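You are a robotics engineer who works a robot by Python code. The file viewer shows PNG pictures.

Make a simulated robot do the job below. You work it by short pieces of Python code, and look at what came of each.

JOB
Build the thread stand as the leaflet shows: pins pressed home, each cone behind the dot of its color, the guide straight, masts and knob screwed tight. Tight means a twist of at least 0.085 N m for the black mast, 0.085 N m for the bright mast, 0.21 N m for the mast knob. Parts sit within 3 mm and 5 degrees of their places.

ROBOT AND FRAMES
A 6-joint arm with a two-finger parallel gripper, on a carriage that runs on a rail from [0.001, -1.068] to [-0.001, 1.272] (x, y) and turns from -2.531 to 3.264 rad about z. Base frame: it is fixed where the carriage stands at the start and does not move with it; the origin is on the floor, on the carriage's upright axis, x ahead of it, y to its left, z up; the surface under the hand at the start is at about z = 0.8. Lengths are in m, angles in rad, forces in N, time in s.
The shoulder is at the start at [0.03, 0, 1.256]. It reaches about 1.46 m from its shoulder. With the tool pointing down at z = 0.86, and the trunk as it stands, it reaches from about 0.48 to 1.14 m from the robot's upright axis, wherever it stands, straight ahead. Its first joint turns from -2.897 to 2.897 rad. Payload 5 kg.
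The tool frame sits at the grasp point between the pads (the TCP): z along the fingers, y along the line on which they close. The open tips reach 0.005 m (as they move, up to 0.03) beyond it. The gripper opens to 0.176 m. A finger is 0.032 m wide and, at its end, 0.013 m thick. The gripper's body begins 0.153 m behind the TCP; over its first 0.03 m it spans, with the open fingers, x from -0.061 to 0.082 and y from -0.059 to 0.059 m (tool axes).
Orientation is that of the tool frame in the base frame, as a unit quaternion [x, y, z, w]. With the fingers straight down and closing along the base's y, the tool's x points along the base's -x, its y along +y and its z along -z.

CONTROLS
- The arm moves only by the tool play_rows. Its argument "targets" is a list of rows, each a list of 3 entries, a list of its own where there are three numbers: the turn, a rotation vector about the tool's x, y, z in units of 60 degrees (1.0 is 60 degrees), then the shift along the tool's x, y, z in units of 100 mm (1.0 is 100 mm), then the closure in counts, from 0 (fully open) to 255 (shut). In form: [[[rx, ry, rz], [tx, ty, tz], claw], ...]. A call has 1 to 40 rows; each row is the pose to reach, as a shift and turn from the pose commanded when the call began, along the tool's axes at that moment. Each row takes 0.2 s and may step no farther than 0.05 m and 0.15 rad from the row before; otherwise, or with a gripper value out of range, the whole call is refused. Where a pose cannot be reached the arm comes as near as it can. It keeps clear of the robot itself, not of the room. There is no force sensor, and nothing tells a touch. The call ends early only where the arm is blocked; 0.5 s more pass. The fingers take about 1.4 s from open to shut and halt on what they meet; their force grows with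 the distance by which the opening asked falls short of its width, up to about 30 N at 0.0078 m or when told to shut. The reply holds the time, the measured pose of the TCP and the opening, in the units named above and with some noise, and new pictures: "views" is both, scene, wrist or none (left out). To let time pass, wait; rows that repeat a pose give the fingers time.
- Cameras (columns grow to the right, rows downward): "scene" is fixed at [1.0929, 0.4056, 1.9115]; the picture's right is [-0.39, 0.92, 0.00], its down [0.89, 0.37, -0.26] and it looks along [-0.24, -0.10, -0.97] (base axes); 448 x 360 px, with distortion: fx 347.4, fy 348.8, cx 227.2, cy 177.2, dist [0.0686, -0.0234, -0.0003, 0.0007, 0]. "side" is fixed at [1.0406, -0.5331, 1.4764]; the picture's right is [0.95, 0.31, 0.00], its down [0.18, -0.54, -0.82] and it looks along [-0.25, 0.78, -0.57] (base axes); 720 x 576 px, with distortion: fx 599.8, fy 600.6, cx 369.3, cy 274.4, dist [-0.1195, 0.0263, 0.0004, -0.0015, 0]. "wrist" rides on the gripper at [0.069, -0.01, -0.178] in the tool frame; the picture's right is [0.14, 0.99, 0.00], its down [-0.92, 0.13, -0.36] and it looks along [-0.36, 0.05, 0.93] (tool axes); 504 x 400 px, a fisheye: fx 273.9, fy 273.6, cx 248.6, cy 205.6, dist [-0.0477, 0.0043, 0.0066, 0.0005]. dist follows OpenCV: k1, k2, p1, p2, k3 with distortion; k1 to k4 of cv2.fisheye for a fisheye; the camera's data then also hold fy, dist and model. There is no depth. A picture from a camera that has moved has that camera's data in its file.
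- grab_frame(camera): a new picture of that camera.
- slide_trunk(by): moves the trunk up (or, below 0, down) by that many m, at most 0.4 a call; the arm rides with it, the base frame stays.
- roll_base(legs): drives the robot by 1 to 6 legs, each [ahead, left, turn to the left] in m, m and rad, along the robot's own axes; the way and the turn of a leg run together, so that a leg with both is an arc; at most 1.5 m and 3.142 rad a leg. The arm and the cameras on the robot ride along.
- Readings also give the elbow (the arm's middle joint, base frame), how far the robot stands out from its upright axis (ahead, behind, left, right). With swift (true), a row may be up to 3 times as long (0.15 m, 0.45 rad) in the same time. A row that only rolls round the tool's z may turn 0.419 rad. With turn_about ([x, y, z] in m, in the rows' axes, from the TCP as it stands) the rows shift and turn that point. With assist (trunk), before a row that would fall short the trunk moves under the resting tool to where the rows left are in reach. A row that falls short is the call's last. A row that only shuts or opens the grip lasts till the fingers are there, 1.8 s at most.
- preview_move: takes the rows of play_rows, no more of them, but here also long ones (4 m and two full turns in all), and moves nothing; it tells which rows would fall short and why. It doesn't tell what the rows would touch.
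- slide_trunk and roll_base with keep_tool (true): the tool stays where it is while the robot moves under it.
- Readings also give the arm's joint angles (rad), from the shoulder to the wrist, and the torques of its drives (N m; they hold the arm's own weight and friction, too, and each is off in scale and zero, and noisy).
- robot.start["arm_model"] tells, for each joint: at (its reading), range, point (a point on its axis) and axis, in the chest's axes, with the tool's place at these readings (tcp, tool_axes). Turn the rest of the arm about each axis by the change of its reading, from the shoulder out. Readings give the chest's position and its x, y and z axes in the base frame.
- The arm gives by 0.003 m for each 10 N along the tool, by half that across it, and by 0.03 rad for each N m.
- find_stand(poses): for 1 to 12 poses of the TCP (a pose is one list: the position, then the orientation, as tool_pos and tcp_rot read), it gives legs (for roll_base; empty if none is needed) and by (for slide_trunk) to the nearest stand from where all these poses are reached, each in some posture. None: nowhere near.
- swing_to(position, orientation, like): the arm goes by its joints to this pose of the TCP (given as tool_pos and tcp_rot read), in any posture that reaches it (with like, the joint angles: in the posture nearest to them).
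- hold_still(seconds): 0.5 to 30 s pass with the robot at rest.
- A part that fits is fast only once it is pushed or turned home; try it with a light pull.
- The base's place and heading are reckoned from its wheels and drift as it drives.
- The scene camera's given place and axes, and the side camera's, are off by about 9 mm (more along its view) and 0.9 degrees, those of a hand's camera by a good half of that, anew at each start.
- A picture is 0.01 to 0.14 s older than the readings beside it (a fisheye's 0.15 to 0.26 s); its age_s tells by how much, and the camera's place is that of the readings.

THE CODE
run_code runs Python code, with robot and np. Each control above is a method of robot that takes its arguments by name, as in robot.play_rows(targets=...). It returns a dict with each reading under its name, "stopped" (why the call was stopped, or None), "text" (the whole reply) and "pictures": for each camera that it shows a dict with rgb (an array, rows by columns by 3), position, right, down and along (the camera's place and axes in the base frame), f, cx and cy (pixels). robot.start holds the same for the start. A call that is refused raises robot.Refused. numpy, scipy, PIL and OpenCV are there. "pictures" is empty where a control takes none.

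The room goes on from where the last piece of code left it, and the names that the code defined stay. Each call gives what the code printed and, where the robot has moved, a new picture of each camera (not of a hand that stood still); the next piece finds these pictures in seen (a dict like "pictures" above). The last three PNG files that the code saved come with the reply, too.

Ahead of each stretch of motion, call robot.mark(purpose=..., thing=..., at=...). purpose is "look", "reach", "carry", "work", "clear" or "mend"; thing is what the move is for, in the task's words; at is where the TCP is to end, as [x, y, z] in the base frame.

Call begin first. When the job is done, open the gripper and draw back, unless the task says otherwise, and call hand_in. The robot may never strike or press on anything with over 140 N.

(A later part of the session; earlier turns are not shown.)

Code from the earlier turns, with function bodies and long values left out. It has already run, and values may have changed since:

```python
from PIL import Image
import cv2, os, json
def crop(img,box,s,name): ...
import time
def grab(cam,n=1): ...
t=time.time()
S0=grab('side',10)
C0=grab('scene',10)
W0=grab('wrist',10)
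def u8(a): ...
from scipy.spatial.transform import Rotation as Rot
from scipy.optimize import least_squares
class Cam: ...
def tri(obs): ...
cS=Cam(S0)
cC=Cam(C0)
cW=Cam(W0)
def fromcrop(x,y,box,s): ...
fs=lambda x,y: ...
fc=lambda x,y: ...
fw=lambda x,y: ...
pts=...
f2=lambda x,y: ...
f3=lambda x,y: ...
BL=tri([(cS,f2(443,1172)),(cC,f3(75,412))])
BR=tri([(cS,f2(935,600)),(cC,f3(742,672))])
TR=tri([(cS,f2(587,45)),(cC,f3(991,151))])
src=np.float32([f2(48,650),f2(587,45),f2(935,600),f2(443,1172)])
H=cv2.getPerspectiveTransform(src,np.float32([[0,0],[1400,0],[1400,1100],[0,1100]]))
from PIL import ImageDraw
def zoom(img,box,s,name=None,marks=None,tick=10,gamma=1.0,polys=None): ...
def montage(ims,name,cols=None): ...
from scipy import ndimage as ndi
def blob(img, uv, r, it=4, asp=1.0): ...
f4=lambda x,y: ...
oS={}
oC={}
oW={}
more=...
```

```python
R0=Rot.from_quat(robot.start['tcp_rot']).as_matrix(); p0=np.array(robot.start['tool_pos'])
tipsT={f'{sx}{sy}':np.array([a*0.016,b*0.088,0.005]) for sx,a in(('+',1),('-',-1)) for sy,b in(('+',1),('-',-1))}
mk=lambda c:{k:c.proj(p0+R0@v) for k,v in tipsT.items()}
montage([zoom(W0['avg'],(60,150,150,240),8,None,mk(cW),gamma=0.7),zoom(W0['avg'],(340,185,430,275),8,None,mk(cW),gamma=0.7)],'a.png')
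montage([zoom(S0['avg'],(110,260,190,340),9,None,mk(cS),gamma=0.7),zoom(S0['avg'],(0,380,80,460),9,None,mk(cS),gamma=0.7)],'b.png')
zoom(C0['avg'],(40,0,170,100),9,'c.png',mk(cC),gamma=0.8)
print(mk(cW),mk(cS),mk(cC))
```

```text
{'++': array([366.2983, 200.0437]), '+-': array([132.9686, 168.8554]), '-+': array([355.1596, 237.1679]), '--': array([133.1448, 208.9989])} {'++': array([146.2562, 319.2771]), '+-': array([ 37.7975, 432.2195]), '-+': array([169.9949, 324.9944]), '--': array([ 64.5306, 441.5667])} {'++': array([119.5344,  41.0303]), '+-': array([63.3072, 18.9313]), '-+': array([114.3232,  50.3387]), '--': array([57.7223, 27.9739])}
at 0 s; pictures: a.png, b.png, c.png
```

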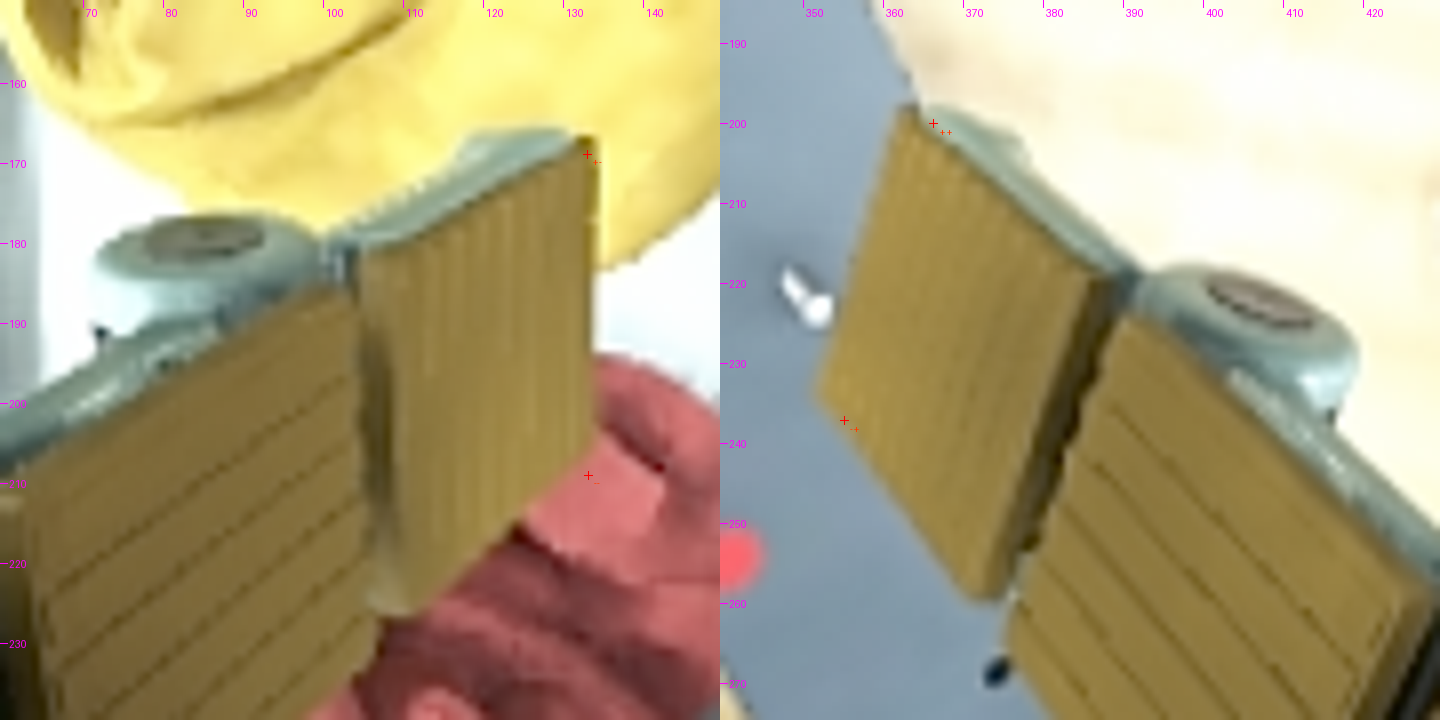

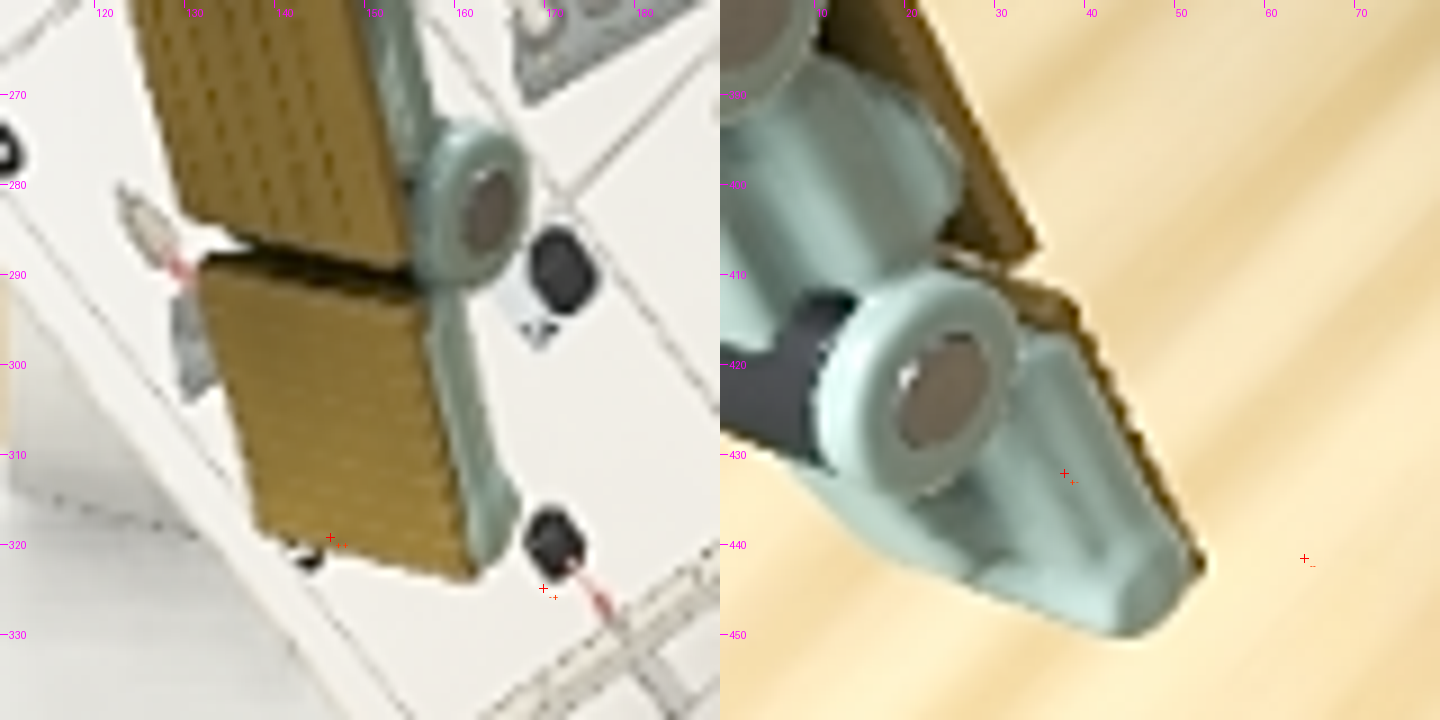

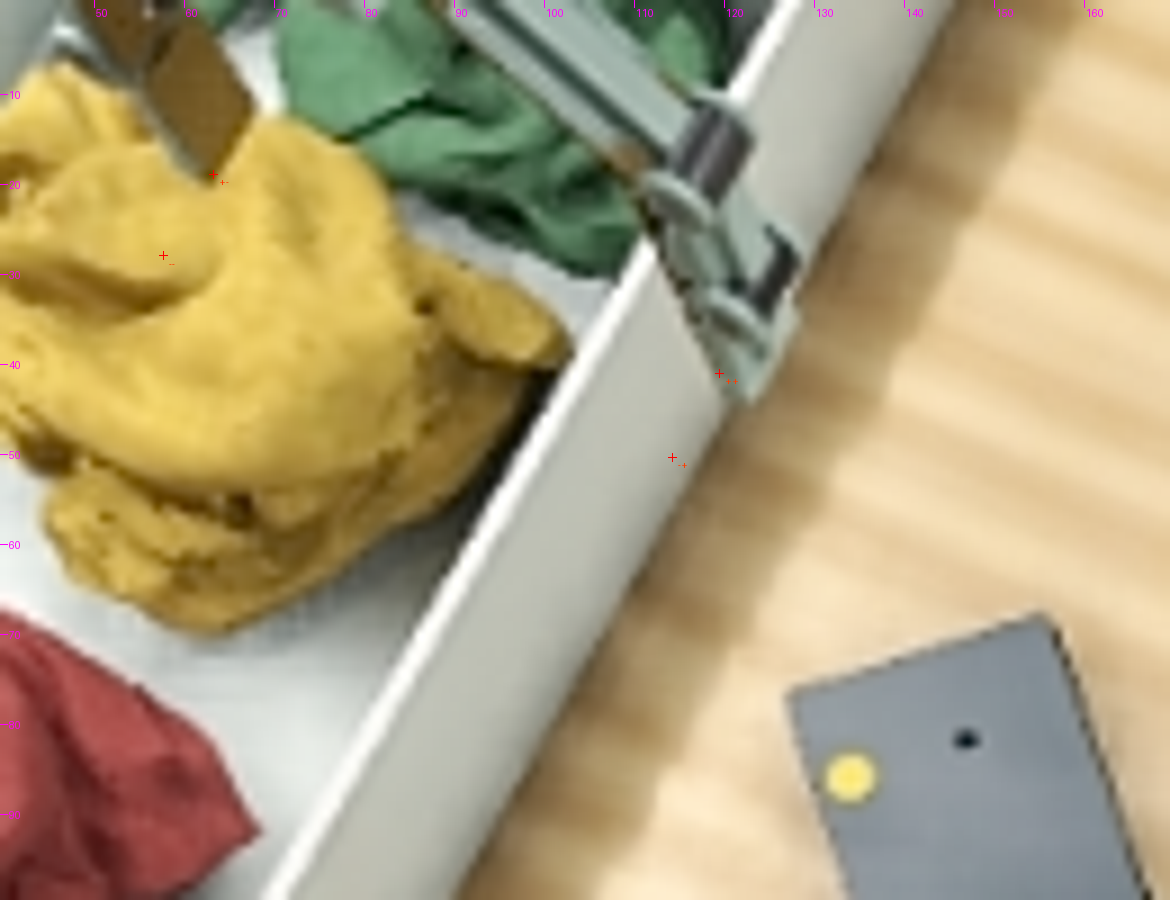

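```python
f5=lambda x,y:fromcrop(x,y,(255,135),5.5); f6=lambda x,y:fromcrop(x,y,(205,90),6.5)
oS['cB']=f5(593,342);oS['cY']=f5(672,228);oS['cR']=f5(744,128);oS['cG']=f5(500,469)
oS['D0']=f5(337,1032)
extra={'P0':(f5(206,374),f6(520,103)),'P1':(f5(263,309),f6(621,140)),'P2':(f5(317,248),f6(723,178)),'P3':(f5(368,196),f6(827,217)),
'MK':(f5(434,65),f6(1003,260)),'MB':(f5(492,53),f6(1135,329)),'MBs':(f5(494,108),f6(1115,349)),'MKs':(f5(437,96),f6(996,271)),'K':(f5(1117,367),f6(945,939)),'ped0':(f5(1130,843),f6(264,797)),
'T0':(f5(1224,999),f6(108,830)),'T1':(f5(1385,399),f6(950,1197)),
's0':(f5(229,666),f6(481,208)),'s1':(f5(283,593),f6(571,243)),'s2':(f5(332,528),f6(665,277)),'s3':(f5(380,470),f6(759,314)),'s4':(f5(446,381),f6(899,371)),'s5':(f5(500,317),f6(1024,419)),
'b0':(fs(58,338),fc(186,72)),'b1':(fs(964,44),fc(315,441)),'b2':(fs(1091,221),fc(192,483)),'b3':(fs(113,571),fc(70,108)),'stud':(fs(572,238),fc(192,261)),
'L0':(f2(443,1172),f3(75,412)),'L1':(f2(935,600),f3(742,672)),'L2':(f2(587,45),f3(991,151))}
for k,v in extra.items(): oS[k],oC[k]=v
oW.update({'b0':fw(280,476),'b3':fw(58,620),'b2':fw(429,1184),'stud':fw(408,893),'L0':fw(598,402),'D1':fw(884,1181),'D2':fw(950,1172),'g1':fw(903,1113),'g2':fw(941,1111),'g3':fw(975,1108),'H2':fw(998,1075)})
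rough=set(extra)|{'D0','cB','cY','cR','cG'}
# hand-eye as given
HE_t=R0.T@(cW.t-p0); HE_R=R0.T@cW.R; print(HE_t,HE_R)
frames={'f0':dict(cam=cW,obs={k:(v,0.6 if (k in rough or k in('D1','D2','g1','g2','g3','H2')) else 0.25) for k,v in oW.items()})}
OS={k:(v,0.5 if k in rough else 0.2) for k,v in oS.items()}; OC={k:(v,0.5 if k in rough else 0.2) for k,v in oC.items()}
toolW=[(tipsT['+-'],(134.3,166.3)),(tipsT['--'],(133.8,205)),(tipsT['++'],(361.8,197.5)),(tipsT['-+'],(351.2,234))]
toolF=[('S',p0+R0@tipsT['++'],(138,318.3)),('S',p0+R0@tipsT['-+'],(162.3,324)),('S',p0+R0@tipsT['--'],(53.8,442.7)),('C',p0+R0@tipsT['+-'],(68.2,11)),('C',p0+R0@tipsT['--'],(63,19.7))]
samez=[['hY','hG','hR','hB','dY','dG','dR','dB','b0','b1','b2','b3'],['g0','g1','g2','g3','g4'],['cG','cB','cY','cR'],['P0','P1','P2','P3'],['H0','H1','H3'],['D1','D2'],['T0','T1'],['s0','s1','s2','s3'],['L0','L1']]
vert=[('P0','s0'),('P1','s1'),('P2','s2'),('P3','s3'),('MK','s4'),('MKs','s4'),('MB','s5'),('MBs','s5')]
cWT=cW.at(HE_t,HE_R)
L={}; CAL=dict(S=np.zeros(6),C=np.zeros(6),W=np.zeros(6))
def BA(verbose=True,sp=0.0004,sr=0.001):
    global cS1,cC1
    fn=list(frames)
    cnt={}
    for d in [OS,OC]+[frames[f]['obs'] for f in fn]:
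        for k in d: cnt[k]=cnt.get(k,0)+1
    names=[k for k in cnt if cnt[k]>1]
    for k in names:
        if k not in L:
            L[k]=tri([(c,d[k][0]) for c,d in [(cS,OS),(cC,OC)]+[(frames[f]['cam'],frames[f]['obs']) for f in fn] if k in d])[0]
    ix={k:i for i,k in enumerate(names)}; nf=len(fn)
    x0=np.r_[CAL['S'],CAL['C'],CAL['W'],np.zeros(6*nf),np.concatenate([L[k] for k in names])]
    def pack(d):
        ks=[k for k in d if k in ix]; return ks,np.array([ix[k] for k in ks],int),np.array([d[k][0] for k in ks]).reshape(-1,2),np.array([d[k][1] for k in ks]).reshape(-1,1)
    pk=[pack(OS),pack(OC)]+[pack(frames[f]['obs']) for f in fn]
    def cams(x):
        cs=[cS.moved(x[0:3],x[3:6]),cC.moved(x[6:9],x[9:12])]
        for j,f in enumerate(fn):
            e=x[18+6*j:24+6*j]; c=frames[f]['cam'].moved(x[12:15],x[15:18])
            Rt=frames[f]['cam'].R@HE_R.T; pt=frames[f]['cam'].t-Rt@HE_t; dR=Rot.from_rotvec(e[3:]).as_matrix()
            cs.append(c.at(pt+e[:3]+dR@(c.t-pt),dR@c.R))
        return cs
    def res(x):
        X=x[18+6*nf:].reshape(-1,3); cs=cams(x); r=[]
        for c,(ks,ii,uv,sg) in zip(cs,pk): r.append(((c.proj(X[ii])-uv)/sg).ravel())
        r+= [x[0:3]/[.006,.006,.009],x[3:6]/.011,x[6:9]/[.006,.006,.009],x[9:12]/.011,x[12:15]/[.003,.003,.005],x[15:18]/.006]
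        for j,f in enumerate(fn):
            w=frames[f].get('w',1); r.append(x[18+6*j:24+6*j]/np.r_[[sp*w]*3,[sr*w]*3])
        cw=cWT.moved(x[12:15],x[15:18])
        r.append((cw.proj(np.array([a for a,b in toolW]))-np.array([b for a,b in toolW])).ravel()/1.2)
        for n,a,b in toolF: r.append((cs[n=='C'].proj(a)-b)/1.0)
        for g in samez:
            z=np.array([X[ix[k],2] for k in g if k in ix]); r.append((z-z.mean())/0.0002)
        for a,b in vert:
            if a in ix and b in ix: r.append((X[ix[a],:2]-X[ix[b],:2])/0.001)
        return np.concatenate(r)
    s=least_squares(res,x0,x_scale=0.001,loss='soft_l1',f_scale=2.0); x=s.x
    CAL.update(S=x[:6],C=x[6:12],W=x[12:18]); cs=cams(x); cS1,cC1=cs[:2]
    sd=np.sqrt(np.diag(np.linalg.inv(s.jac.T@s.jac)))
    for k in names: L[k]=x[18+6*nf:].reshape(-1,3)[ix[k]].copy()
    for j,f in enumerate(fn): frames[f]['fit']=cs[2+j]; frames[f]['e']=x[18+6*j:24+6*j]
    global LSD; LSD={k:sd[18+6*nf:].reshape(-1,3)[ix[k]] for k in names}
    if verbose:
        print('cost',s.cost,'n',len(s.fun)-len(x)); 
        for i,n in enumerate('SCW'): print(n,CAL[n],'+-',sd[6*i:6*i+6])
        for n,c,(ks,ii,uv,sg) in zip(['S','C']+fn,cs,pk):
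            e=c.proj(np.array([L[k] for k in ks]))-uv
            print(n,len(ks),'rms %.2f'%np.sqrt((e**2).mean()),[(k,np.round(a,1).tolist()) for k,a,g in zip(ks,e,sg) if np.abs(a).max()>3*g[0]], frames[n]['e']*1000 if n in frames else '')
        print('toolW',(cWT.moved(x[12:15],x[15:18]).proj(np.array([a for a,b in toolW]))-np.array([b for a,b in toolW])).round(1).tolist())
        print('toolF',[(cs[n=='C'].proj(a)-b).round(1).tolist() for n,a,b in toolF])
BA()
for k in L: print(k,L[k],LSD[k]*1000)
```

```text
[ 0.0693 -0.0098 -0.1772] [[ 0.1379 -0.9231 -0.3591]
 [ 0.9904  0.1288  0.0492]
 [ 0.0008 -0.3624  0.932 ]]
cost 38.073874255558756 n 159
S [0.0041 0.0039 0.0066 0.0028 0.004  0.0037] +- [0.0023 0.0013 0.0027 0.0015 0.0031 0.0022]
C [-0.006   0.0022  0.0009 -0.0132 -0.0065 -0.0124] +- [0.0044 0.0037 0.0048 0.003  0.0031 0.0032]
W [ 0.0021  0.0025 -0.0045  0.0009 -0.0018 -0.0034] +- [0.0008 0.0009 0.001  0.0035 0.0029 0.003 ]
S 51 rms 0.18 [] 
C 51 rms 0.28 [] 
f0 18 rms 0.43 [] [-0.0329  0.0965 -0.066  -0.0993  0.061   0.0134]
toolW [[-0.7, -0.1], [-0.3, 0.5], [0.3, -0.0], [0.1, 0.1]]
toolF [[0.1, 0.5], [-0.3, 0.4], [0.4, -0.5], [0.9, -0.3], [0.5, 0.1]]
hY [ 0.6495 -0.1004  0.8199] [0.9191 0.9518 1.6758]
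hG [ 0.7076 -0.0458  0.8199] [0.9637 1.1633 1.6758]
hR [0.7874 0.0293 0.8199] [1.1927 1.5526 1.68  ]
hB [0.8456 0.0838 0.8199] [1.4109 1.85   1.6797]
dY [ 0.6808 -0.1337  0.82  ] [0.8574 0.8502 1.6741]
dG [ 0.7389 -0.0791  0.8199] [0.9327 1.0607 1.6756]
dR [ 0.8188 -0.004   0.8199] [1.1801 1.4309 1.6801]
dB [0.877  0.0507 0.8199] [1.4205 1.7324 1.684 ]
D0 [0.706  0.2186 0.807 ] [1.7233 2.6276 2.2265]
D1 [0.9288 0.4855 0.8238] [2.5684 3.7002 1.9615]
D2 [0.9285 0.5848 0.8239] [2.8445 4.1802 1.9691]
D3 [0.929  0.721  0.8202] [3.2475 4.8495 2.2099]
g0 [0.8645 0.37   0.8263] [2.1425 3.0947 1.8822]
g1 [0.8639 0.4503 0.8263] [2.3617 3.4771 1.8868]
g2 [0.8641 0.5048 0.8263] [2.5171 3.7407 1.8904]
g3 [0.8637 0.5594 0.8263] [2.6751 4.0061 1.8938]
g4 [0.8639 0.6394 0.8263] [2.9172 4.3968 1.8988]
H0 [0.8546 0.264  0.8464] [1.8309 2.6223 1.7344]
H1 [0.9341 0.2795 0.8465] [2.0387 2.7831 1.7343]
H2 [0.8162 0.5144 0.8556] [2.4781 3.7676 1.8662]
H3 [0.4873 0.5632 0.8465] [2.8916 3.9546 1.7504]
cG [0.7049 0.3848 0.9214] [2.1845 3.2879 1.7572]
cB [0.7051 0.484  0.9213] [2.4745 3.7516 1.759 ]
cY [0.7043 0.5839 0.9213] [2.7736 4.2179 1.7605]
cR [0.7043 0.6841 0.9214] [3.0835 4.6944 1.7619]
P0 [0.6064 0.3694 0.9502] [2.1794 3.1384 1.5982]
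P1 [0.606  0.4193 0.9502] [2.3153 3.3731 1.5989]
P2 [0.6056 0.469  0.9502] [2.4549 3.6065 1.6003]
P3 [0.6059 0.5179 0.9502] [2.5983 3.8292 1.6003]
MK [0.6057 0.5919 0.9728] [2.8328 4.1825 1.9744]
MB [0.6046 0.6588 0.9519] [3.0535 4.5184 2.121 ]
MBs [0.6047 0.6592 0.9278] [3.0611 4.5374 2.1956]
MKs [0.6059 0.5925 0.96  ] [2.8323 4.1902 2.0103]
K [0.8634 0.7042 0.8267] [3.2456 4.9847 2.6817]
ped0 [0.9289 0.3855 0.8147] [2.4354 3.5617 2.4317]
T0 [0.9727 0.3213 0.8067] [2.3735 3.2301 2.3028]
T1 [0.972  0.7491 0.8067] [3.5316 5.2233 2.3088]
s0 [0.6065 0.3692 0.8331] [2.2045 3.1501 2.0123]
s1 [0.6062 0.4193 0.8332] [2.3412 3.4006 2.0139]
s2 [0.6056 0.469  0.8332] [2.4812 3.6239 2.0138]
s3 [0.606  0.5179 0.8331] [2.6222 3.8444 2.0136]
s4 [0.606  0.5922 0.8342] [2.8232 4.1791 2.4616]
s5 [0.605  0.6589 0.831 ] [3.046  4.5251 2.5314]
b0 [ 0.5882 -0.0974  0.8199] [1.2864 1.1757 1.6822]
b1 [0.8461 0.1466 0.8199] [1.6966 2.3533 1.6821]
b2 [0.9177 0.0699 0.8199] [1.6736 2.0182 1.6833]
b3 [ 0.6599 -0.1742  0.8198] [1.0937 0.9401 1.6814]
stud [ 0.7475 -0.0076  0.8335] [1.1885 1.5538 1.9911]
L0 [0.5168 0.046  0.8034] [1.7495 1.9071 2.2232]
L1 [0.5175 0.4642 0.8034] [2.7818 3.7993 2.2272]
L2 [0.3713 0.4634 1.065 ] [3.1011 3.8026 1.9211]
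at 0 s; pictures: none, as the robot has not moved
```

```python
zoom(C0['avg'],(190,0,448,90),5.5,'a.png',gamma=0.6)
im=zoom(S0['avg'],(0,0,720,576),2,None,tick=50)
d=ImageDraw.Draw(im)
for uv in [(337,31),(358,0),(300,8),(262,0)]:
    zs=np.arange(1.0,1.9,0.05); X=np.array([cC1.onz(np.array(uv,float),z) for z in zs]); print(uv,X[[2,6,10,14]].round(2).tolist())
    q=cS1.proj(X[:8])*2
    for z,a in zip(zs,q): d.text(tuple(a),'%.2f'%z,fill=(255,0,0))
im.save('b.png')
zoom(W0['avg'],(0,0,504,400),2.5,'c.png',tick=50)
```

```text
(337, 31) [[0.43, 0.42, 1.1], [0.6, 0.42, 1.3], [0.76, 0.41, 1.5], [0.93, 0.41, 1.7]]
(358, 0) [[0.33, 0.44, 1.1], [0.52, 0.43, 1.3], [0.71, 0.42, 1.5], [0.9, 0.41, 1.7]]
(300, 8) [[0.41, 0.31, 1.1], [0.58, 0.33, 1.3], [0.75, 0.35, 1.5], [0.92, 0.38, 1.7]]
(262, 0) [[0.42, 0.21, 1.1], [0.59, 0.25, 1.3], [0.76, 0.3, 1.5], [0.92, 0.35, 1.7]]
at 0 s; pictures: a.png, b.png, c.png
```

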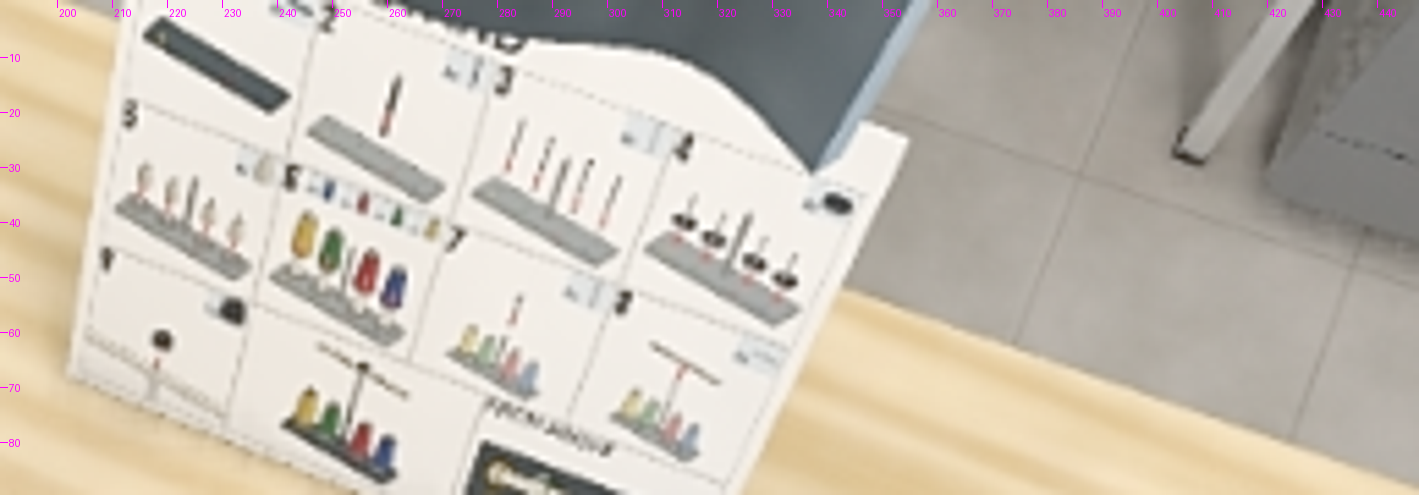

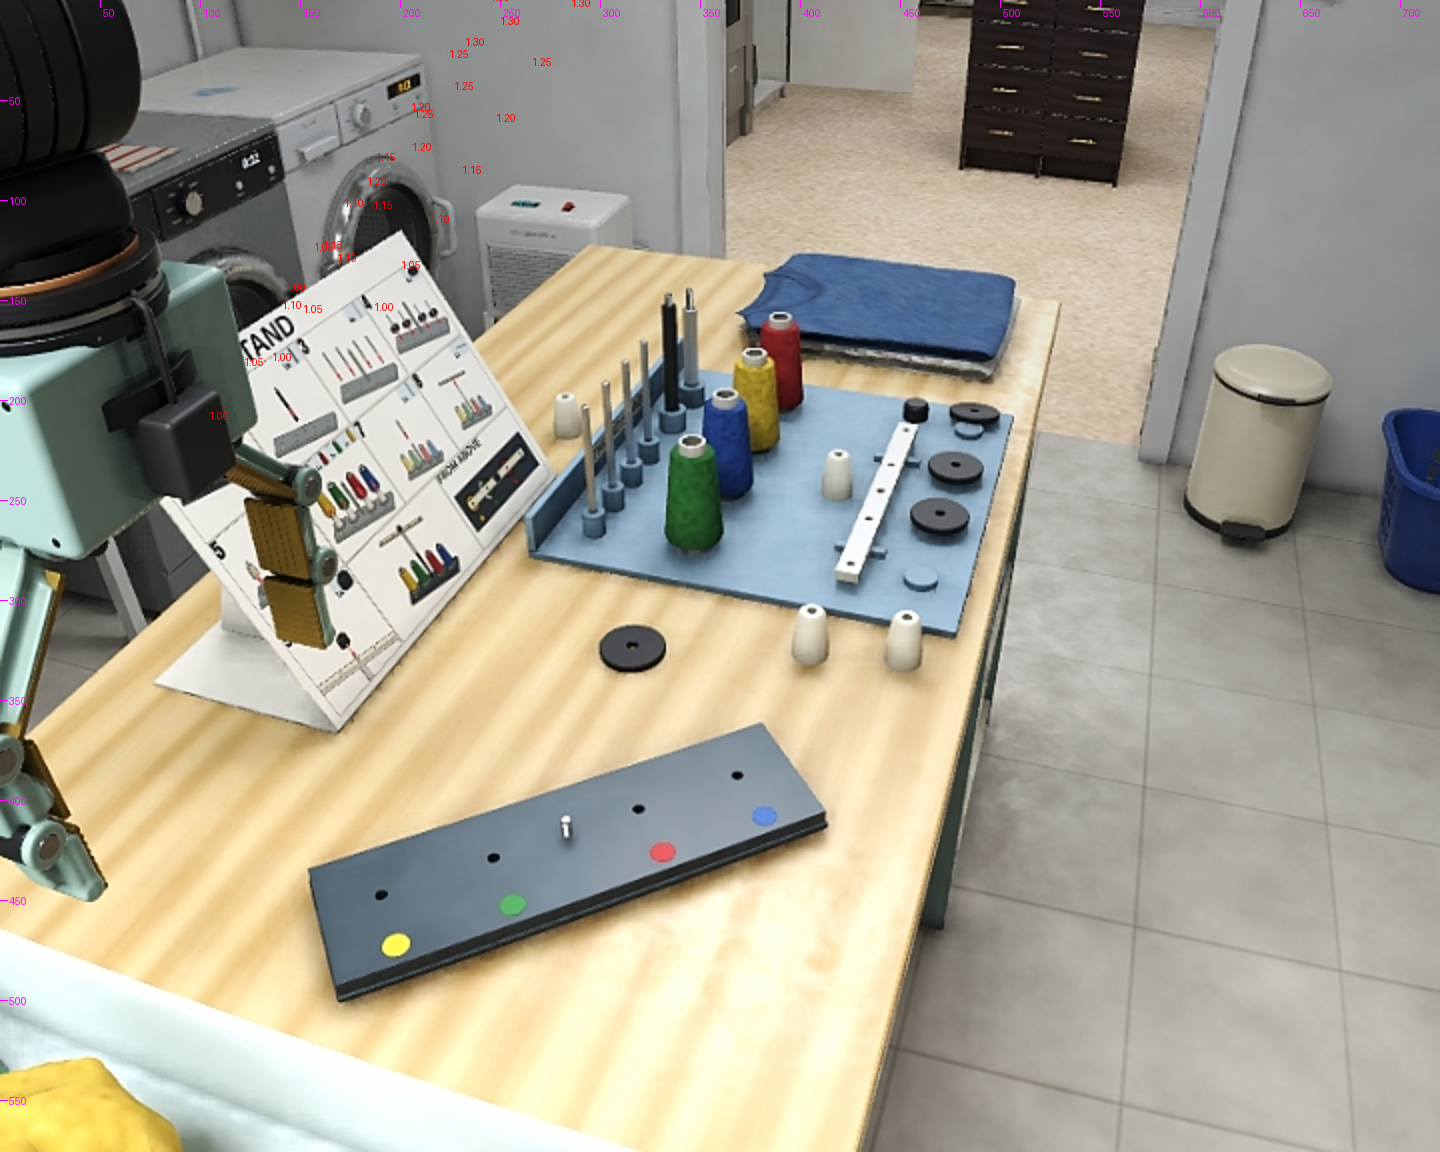

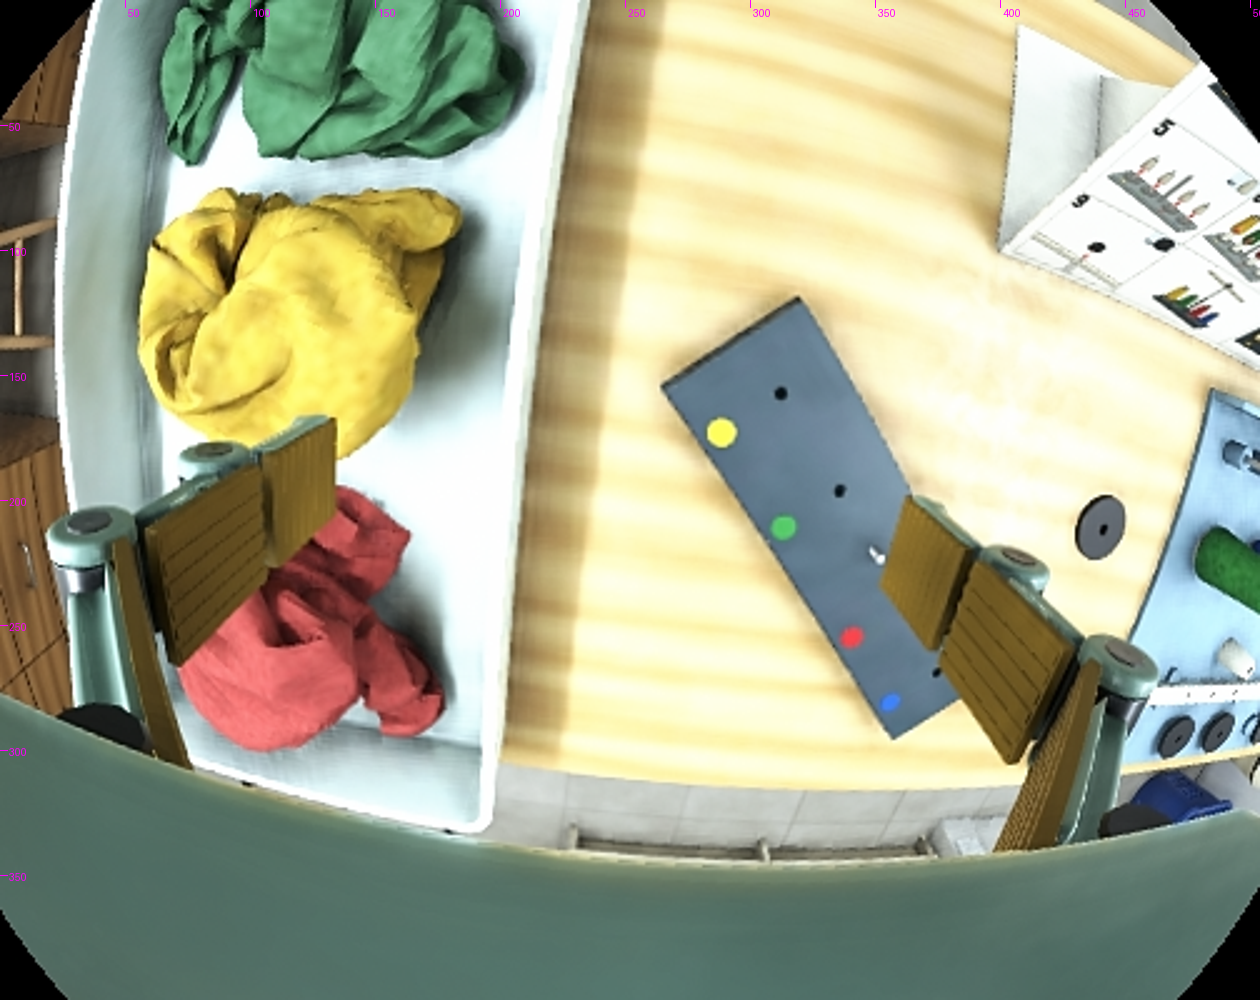

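```python
def Rpsi(deg): return Rot.from_euler('z',deg,degrees=True).as_matrix()@np.diag([-1.,1,-1])
def psi_of(R): return np.degrees(np.arctan2(-R[0,1],R[1,1]))
LOG=[]
def rep(r):
    global last
    last=r; LOG.append({k:v for k,v in r.items() if k!='pictures'})
    R=Rot.from_quat(r['tcp_rot']).as_matrix()
    print('t',r['clock'],'stop',r['stopped'],'pos',r['tool_pos'],'psi %.2f'%psi_of(R),'zax',R[:,2],'w',r['gripper_width'])
    print('   q',r['joint angles'],'tau',r['joint torques'],'chest',r['chest position'])
robot.mark(purpose='reach',thing='black mast',at=[0.653,0.048,1.056])
r=robot.roll_base(legs=[[0,0.25,0]]); rep(r); print(r['text'])
```

```text
t 2.0 stop None pos [0.6523, 0.0475, 1.0575] psi -0.00 zax [ 0.  0. -1.] w 0.176
   q [0.314, 0.569, 0.0, 2.068, -0.003, 0.504, -0.311] tau [3.83, -43.26, 2.42, -12.27, -0.01, 0.01, -1.19] chest [-0.0003, 0.2492, 1.2566]
clock: 2.0
tool_pos: [0.6523, 0.0475, 1.0575]
tcp_rot: [0.0, 1.0, 0.0, 0.0]
gripper_width: 0.176
joint angles: [0.314, 0.569, 0.0, 2.068, -0.003, 0.504, -0.311]
joint torques: [3.83, -43.26, 2.42, -12.27, -0.01, 0.01, -1.19]
elbow: [0.3955, 0.1305, 1.7798]
trunk travel left (down, up): [-0.223, 0.127]
robot x, y, heading: [0.0036, 0.2505, -0.0]
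stands out: [0.72, 0.247, 1.252, 1.548]
chest position: [-0.0003, 0.2492, 1.2566]
chest axes: [[1.0, 0.0008, 0.0], [-0.0008, 1.0, 0.0], [0.0, 0.0, 1.0]]
at 2 s; pictures: scene, wrist, side
```

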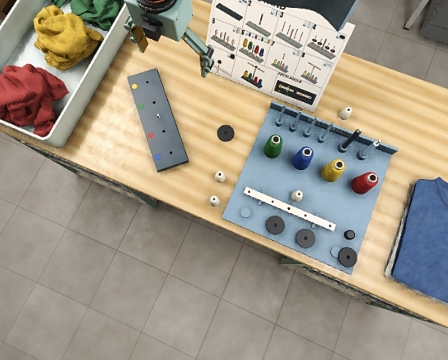

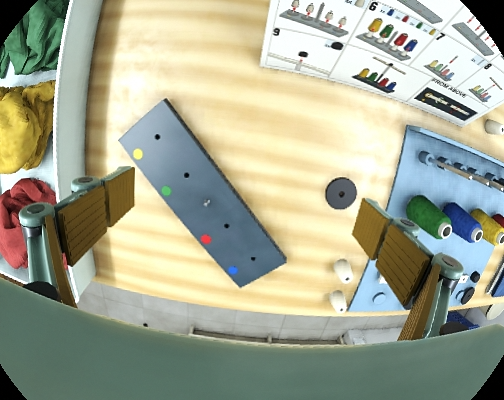

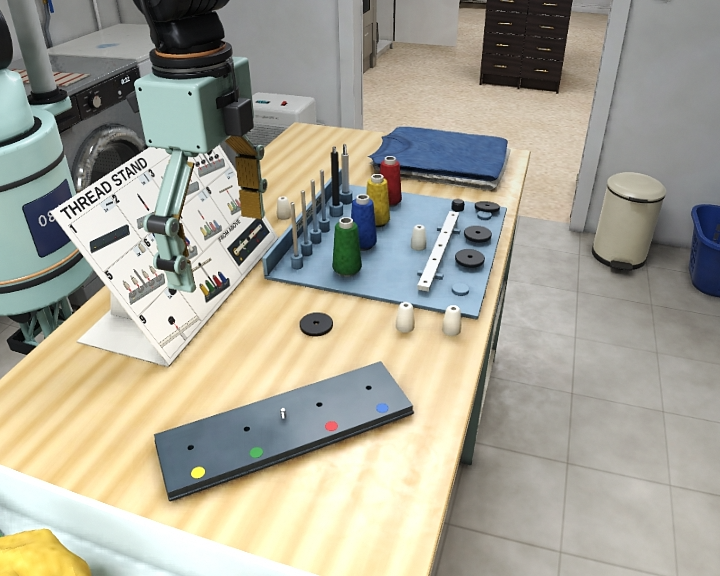

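```python
W1=grab('wrist',5); S1=grab('side',2); C1=grab('scene',2)
def wcam(q):
    return Cam(q).moved(CAL['W'][:3],CAL['W'][3:])
c=wcam(W1); print(Cam(W1).t)
def inview(c,names=None):
    out={}
    for k in (names or L):
        uv=c.proj(L[k])
        if 3<uv[0]<500 and 3<uv[1]<345: out[k]=uv
    return out
zoom(W1['avg'],(100,0,504,330),3.5,'a.png',inview(c))
# flatten leaflet
e1=L['L1']-L['L0']; e2=L['L2']-L['L1']
U,V=np.meshgrid(np.linspace(0,1,1200),np.linspace(1,0,860))
X=L['L0']+U[...,None]*e1+V[...,None]*e2
for nm,cc,im in (('b.png',c,W1['avg']),('c.png',cS1,S1['avg'])):
    uv=cc.proj(X).astype(np.float32); Image.fromarray(cv2.remap(u8(im),uv[...,0],uv[...,1],cv2.INTER_CUBIC)).save(nm)
```

```text
[0.5834 0.0389 1.2337]
at 2 s; pictures: a.png, b.png, c.png
```

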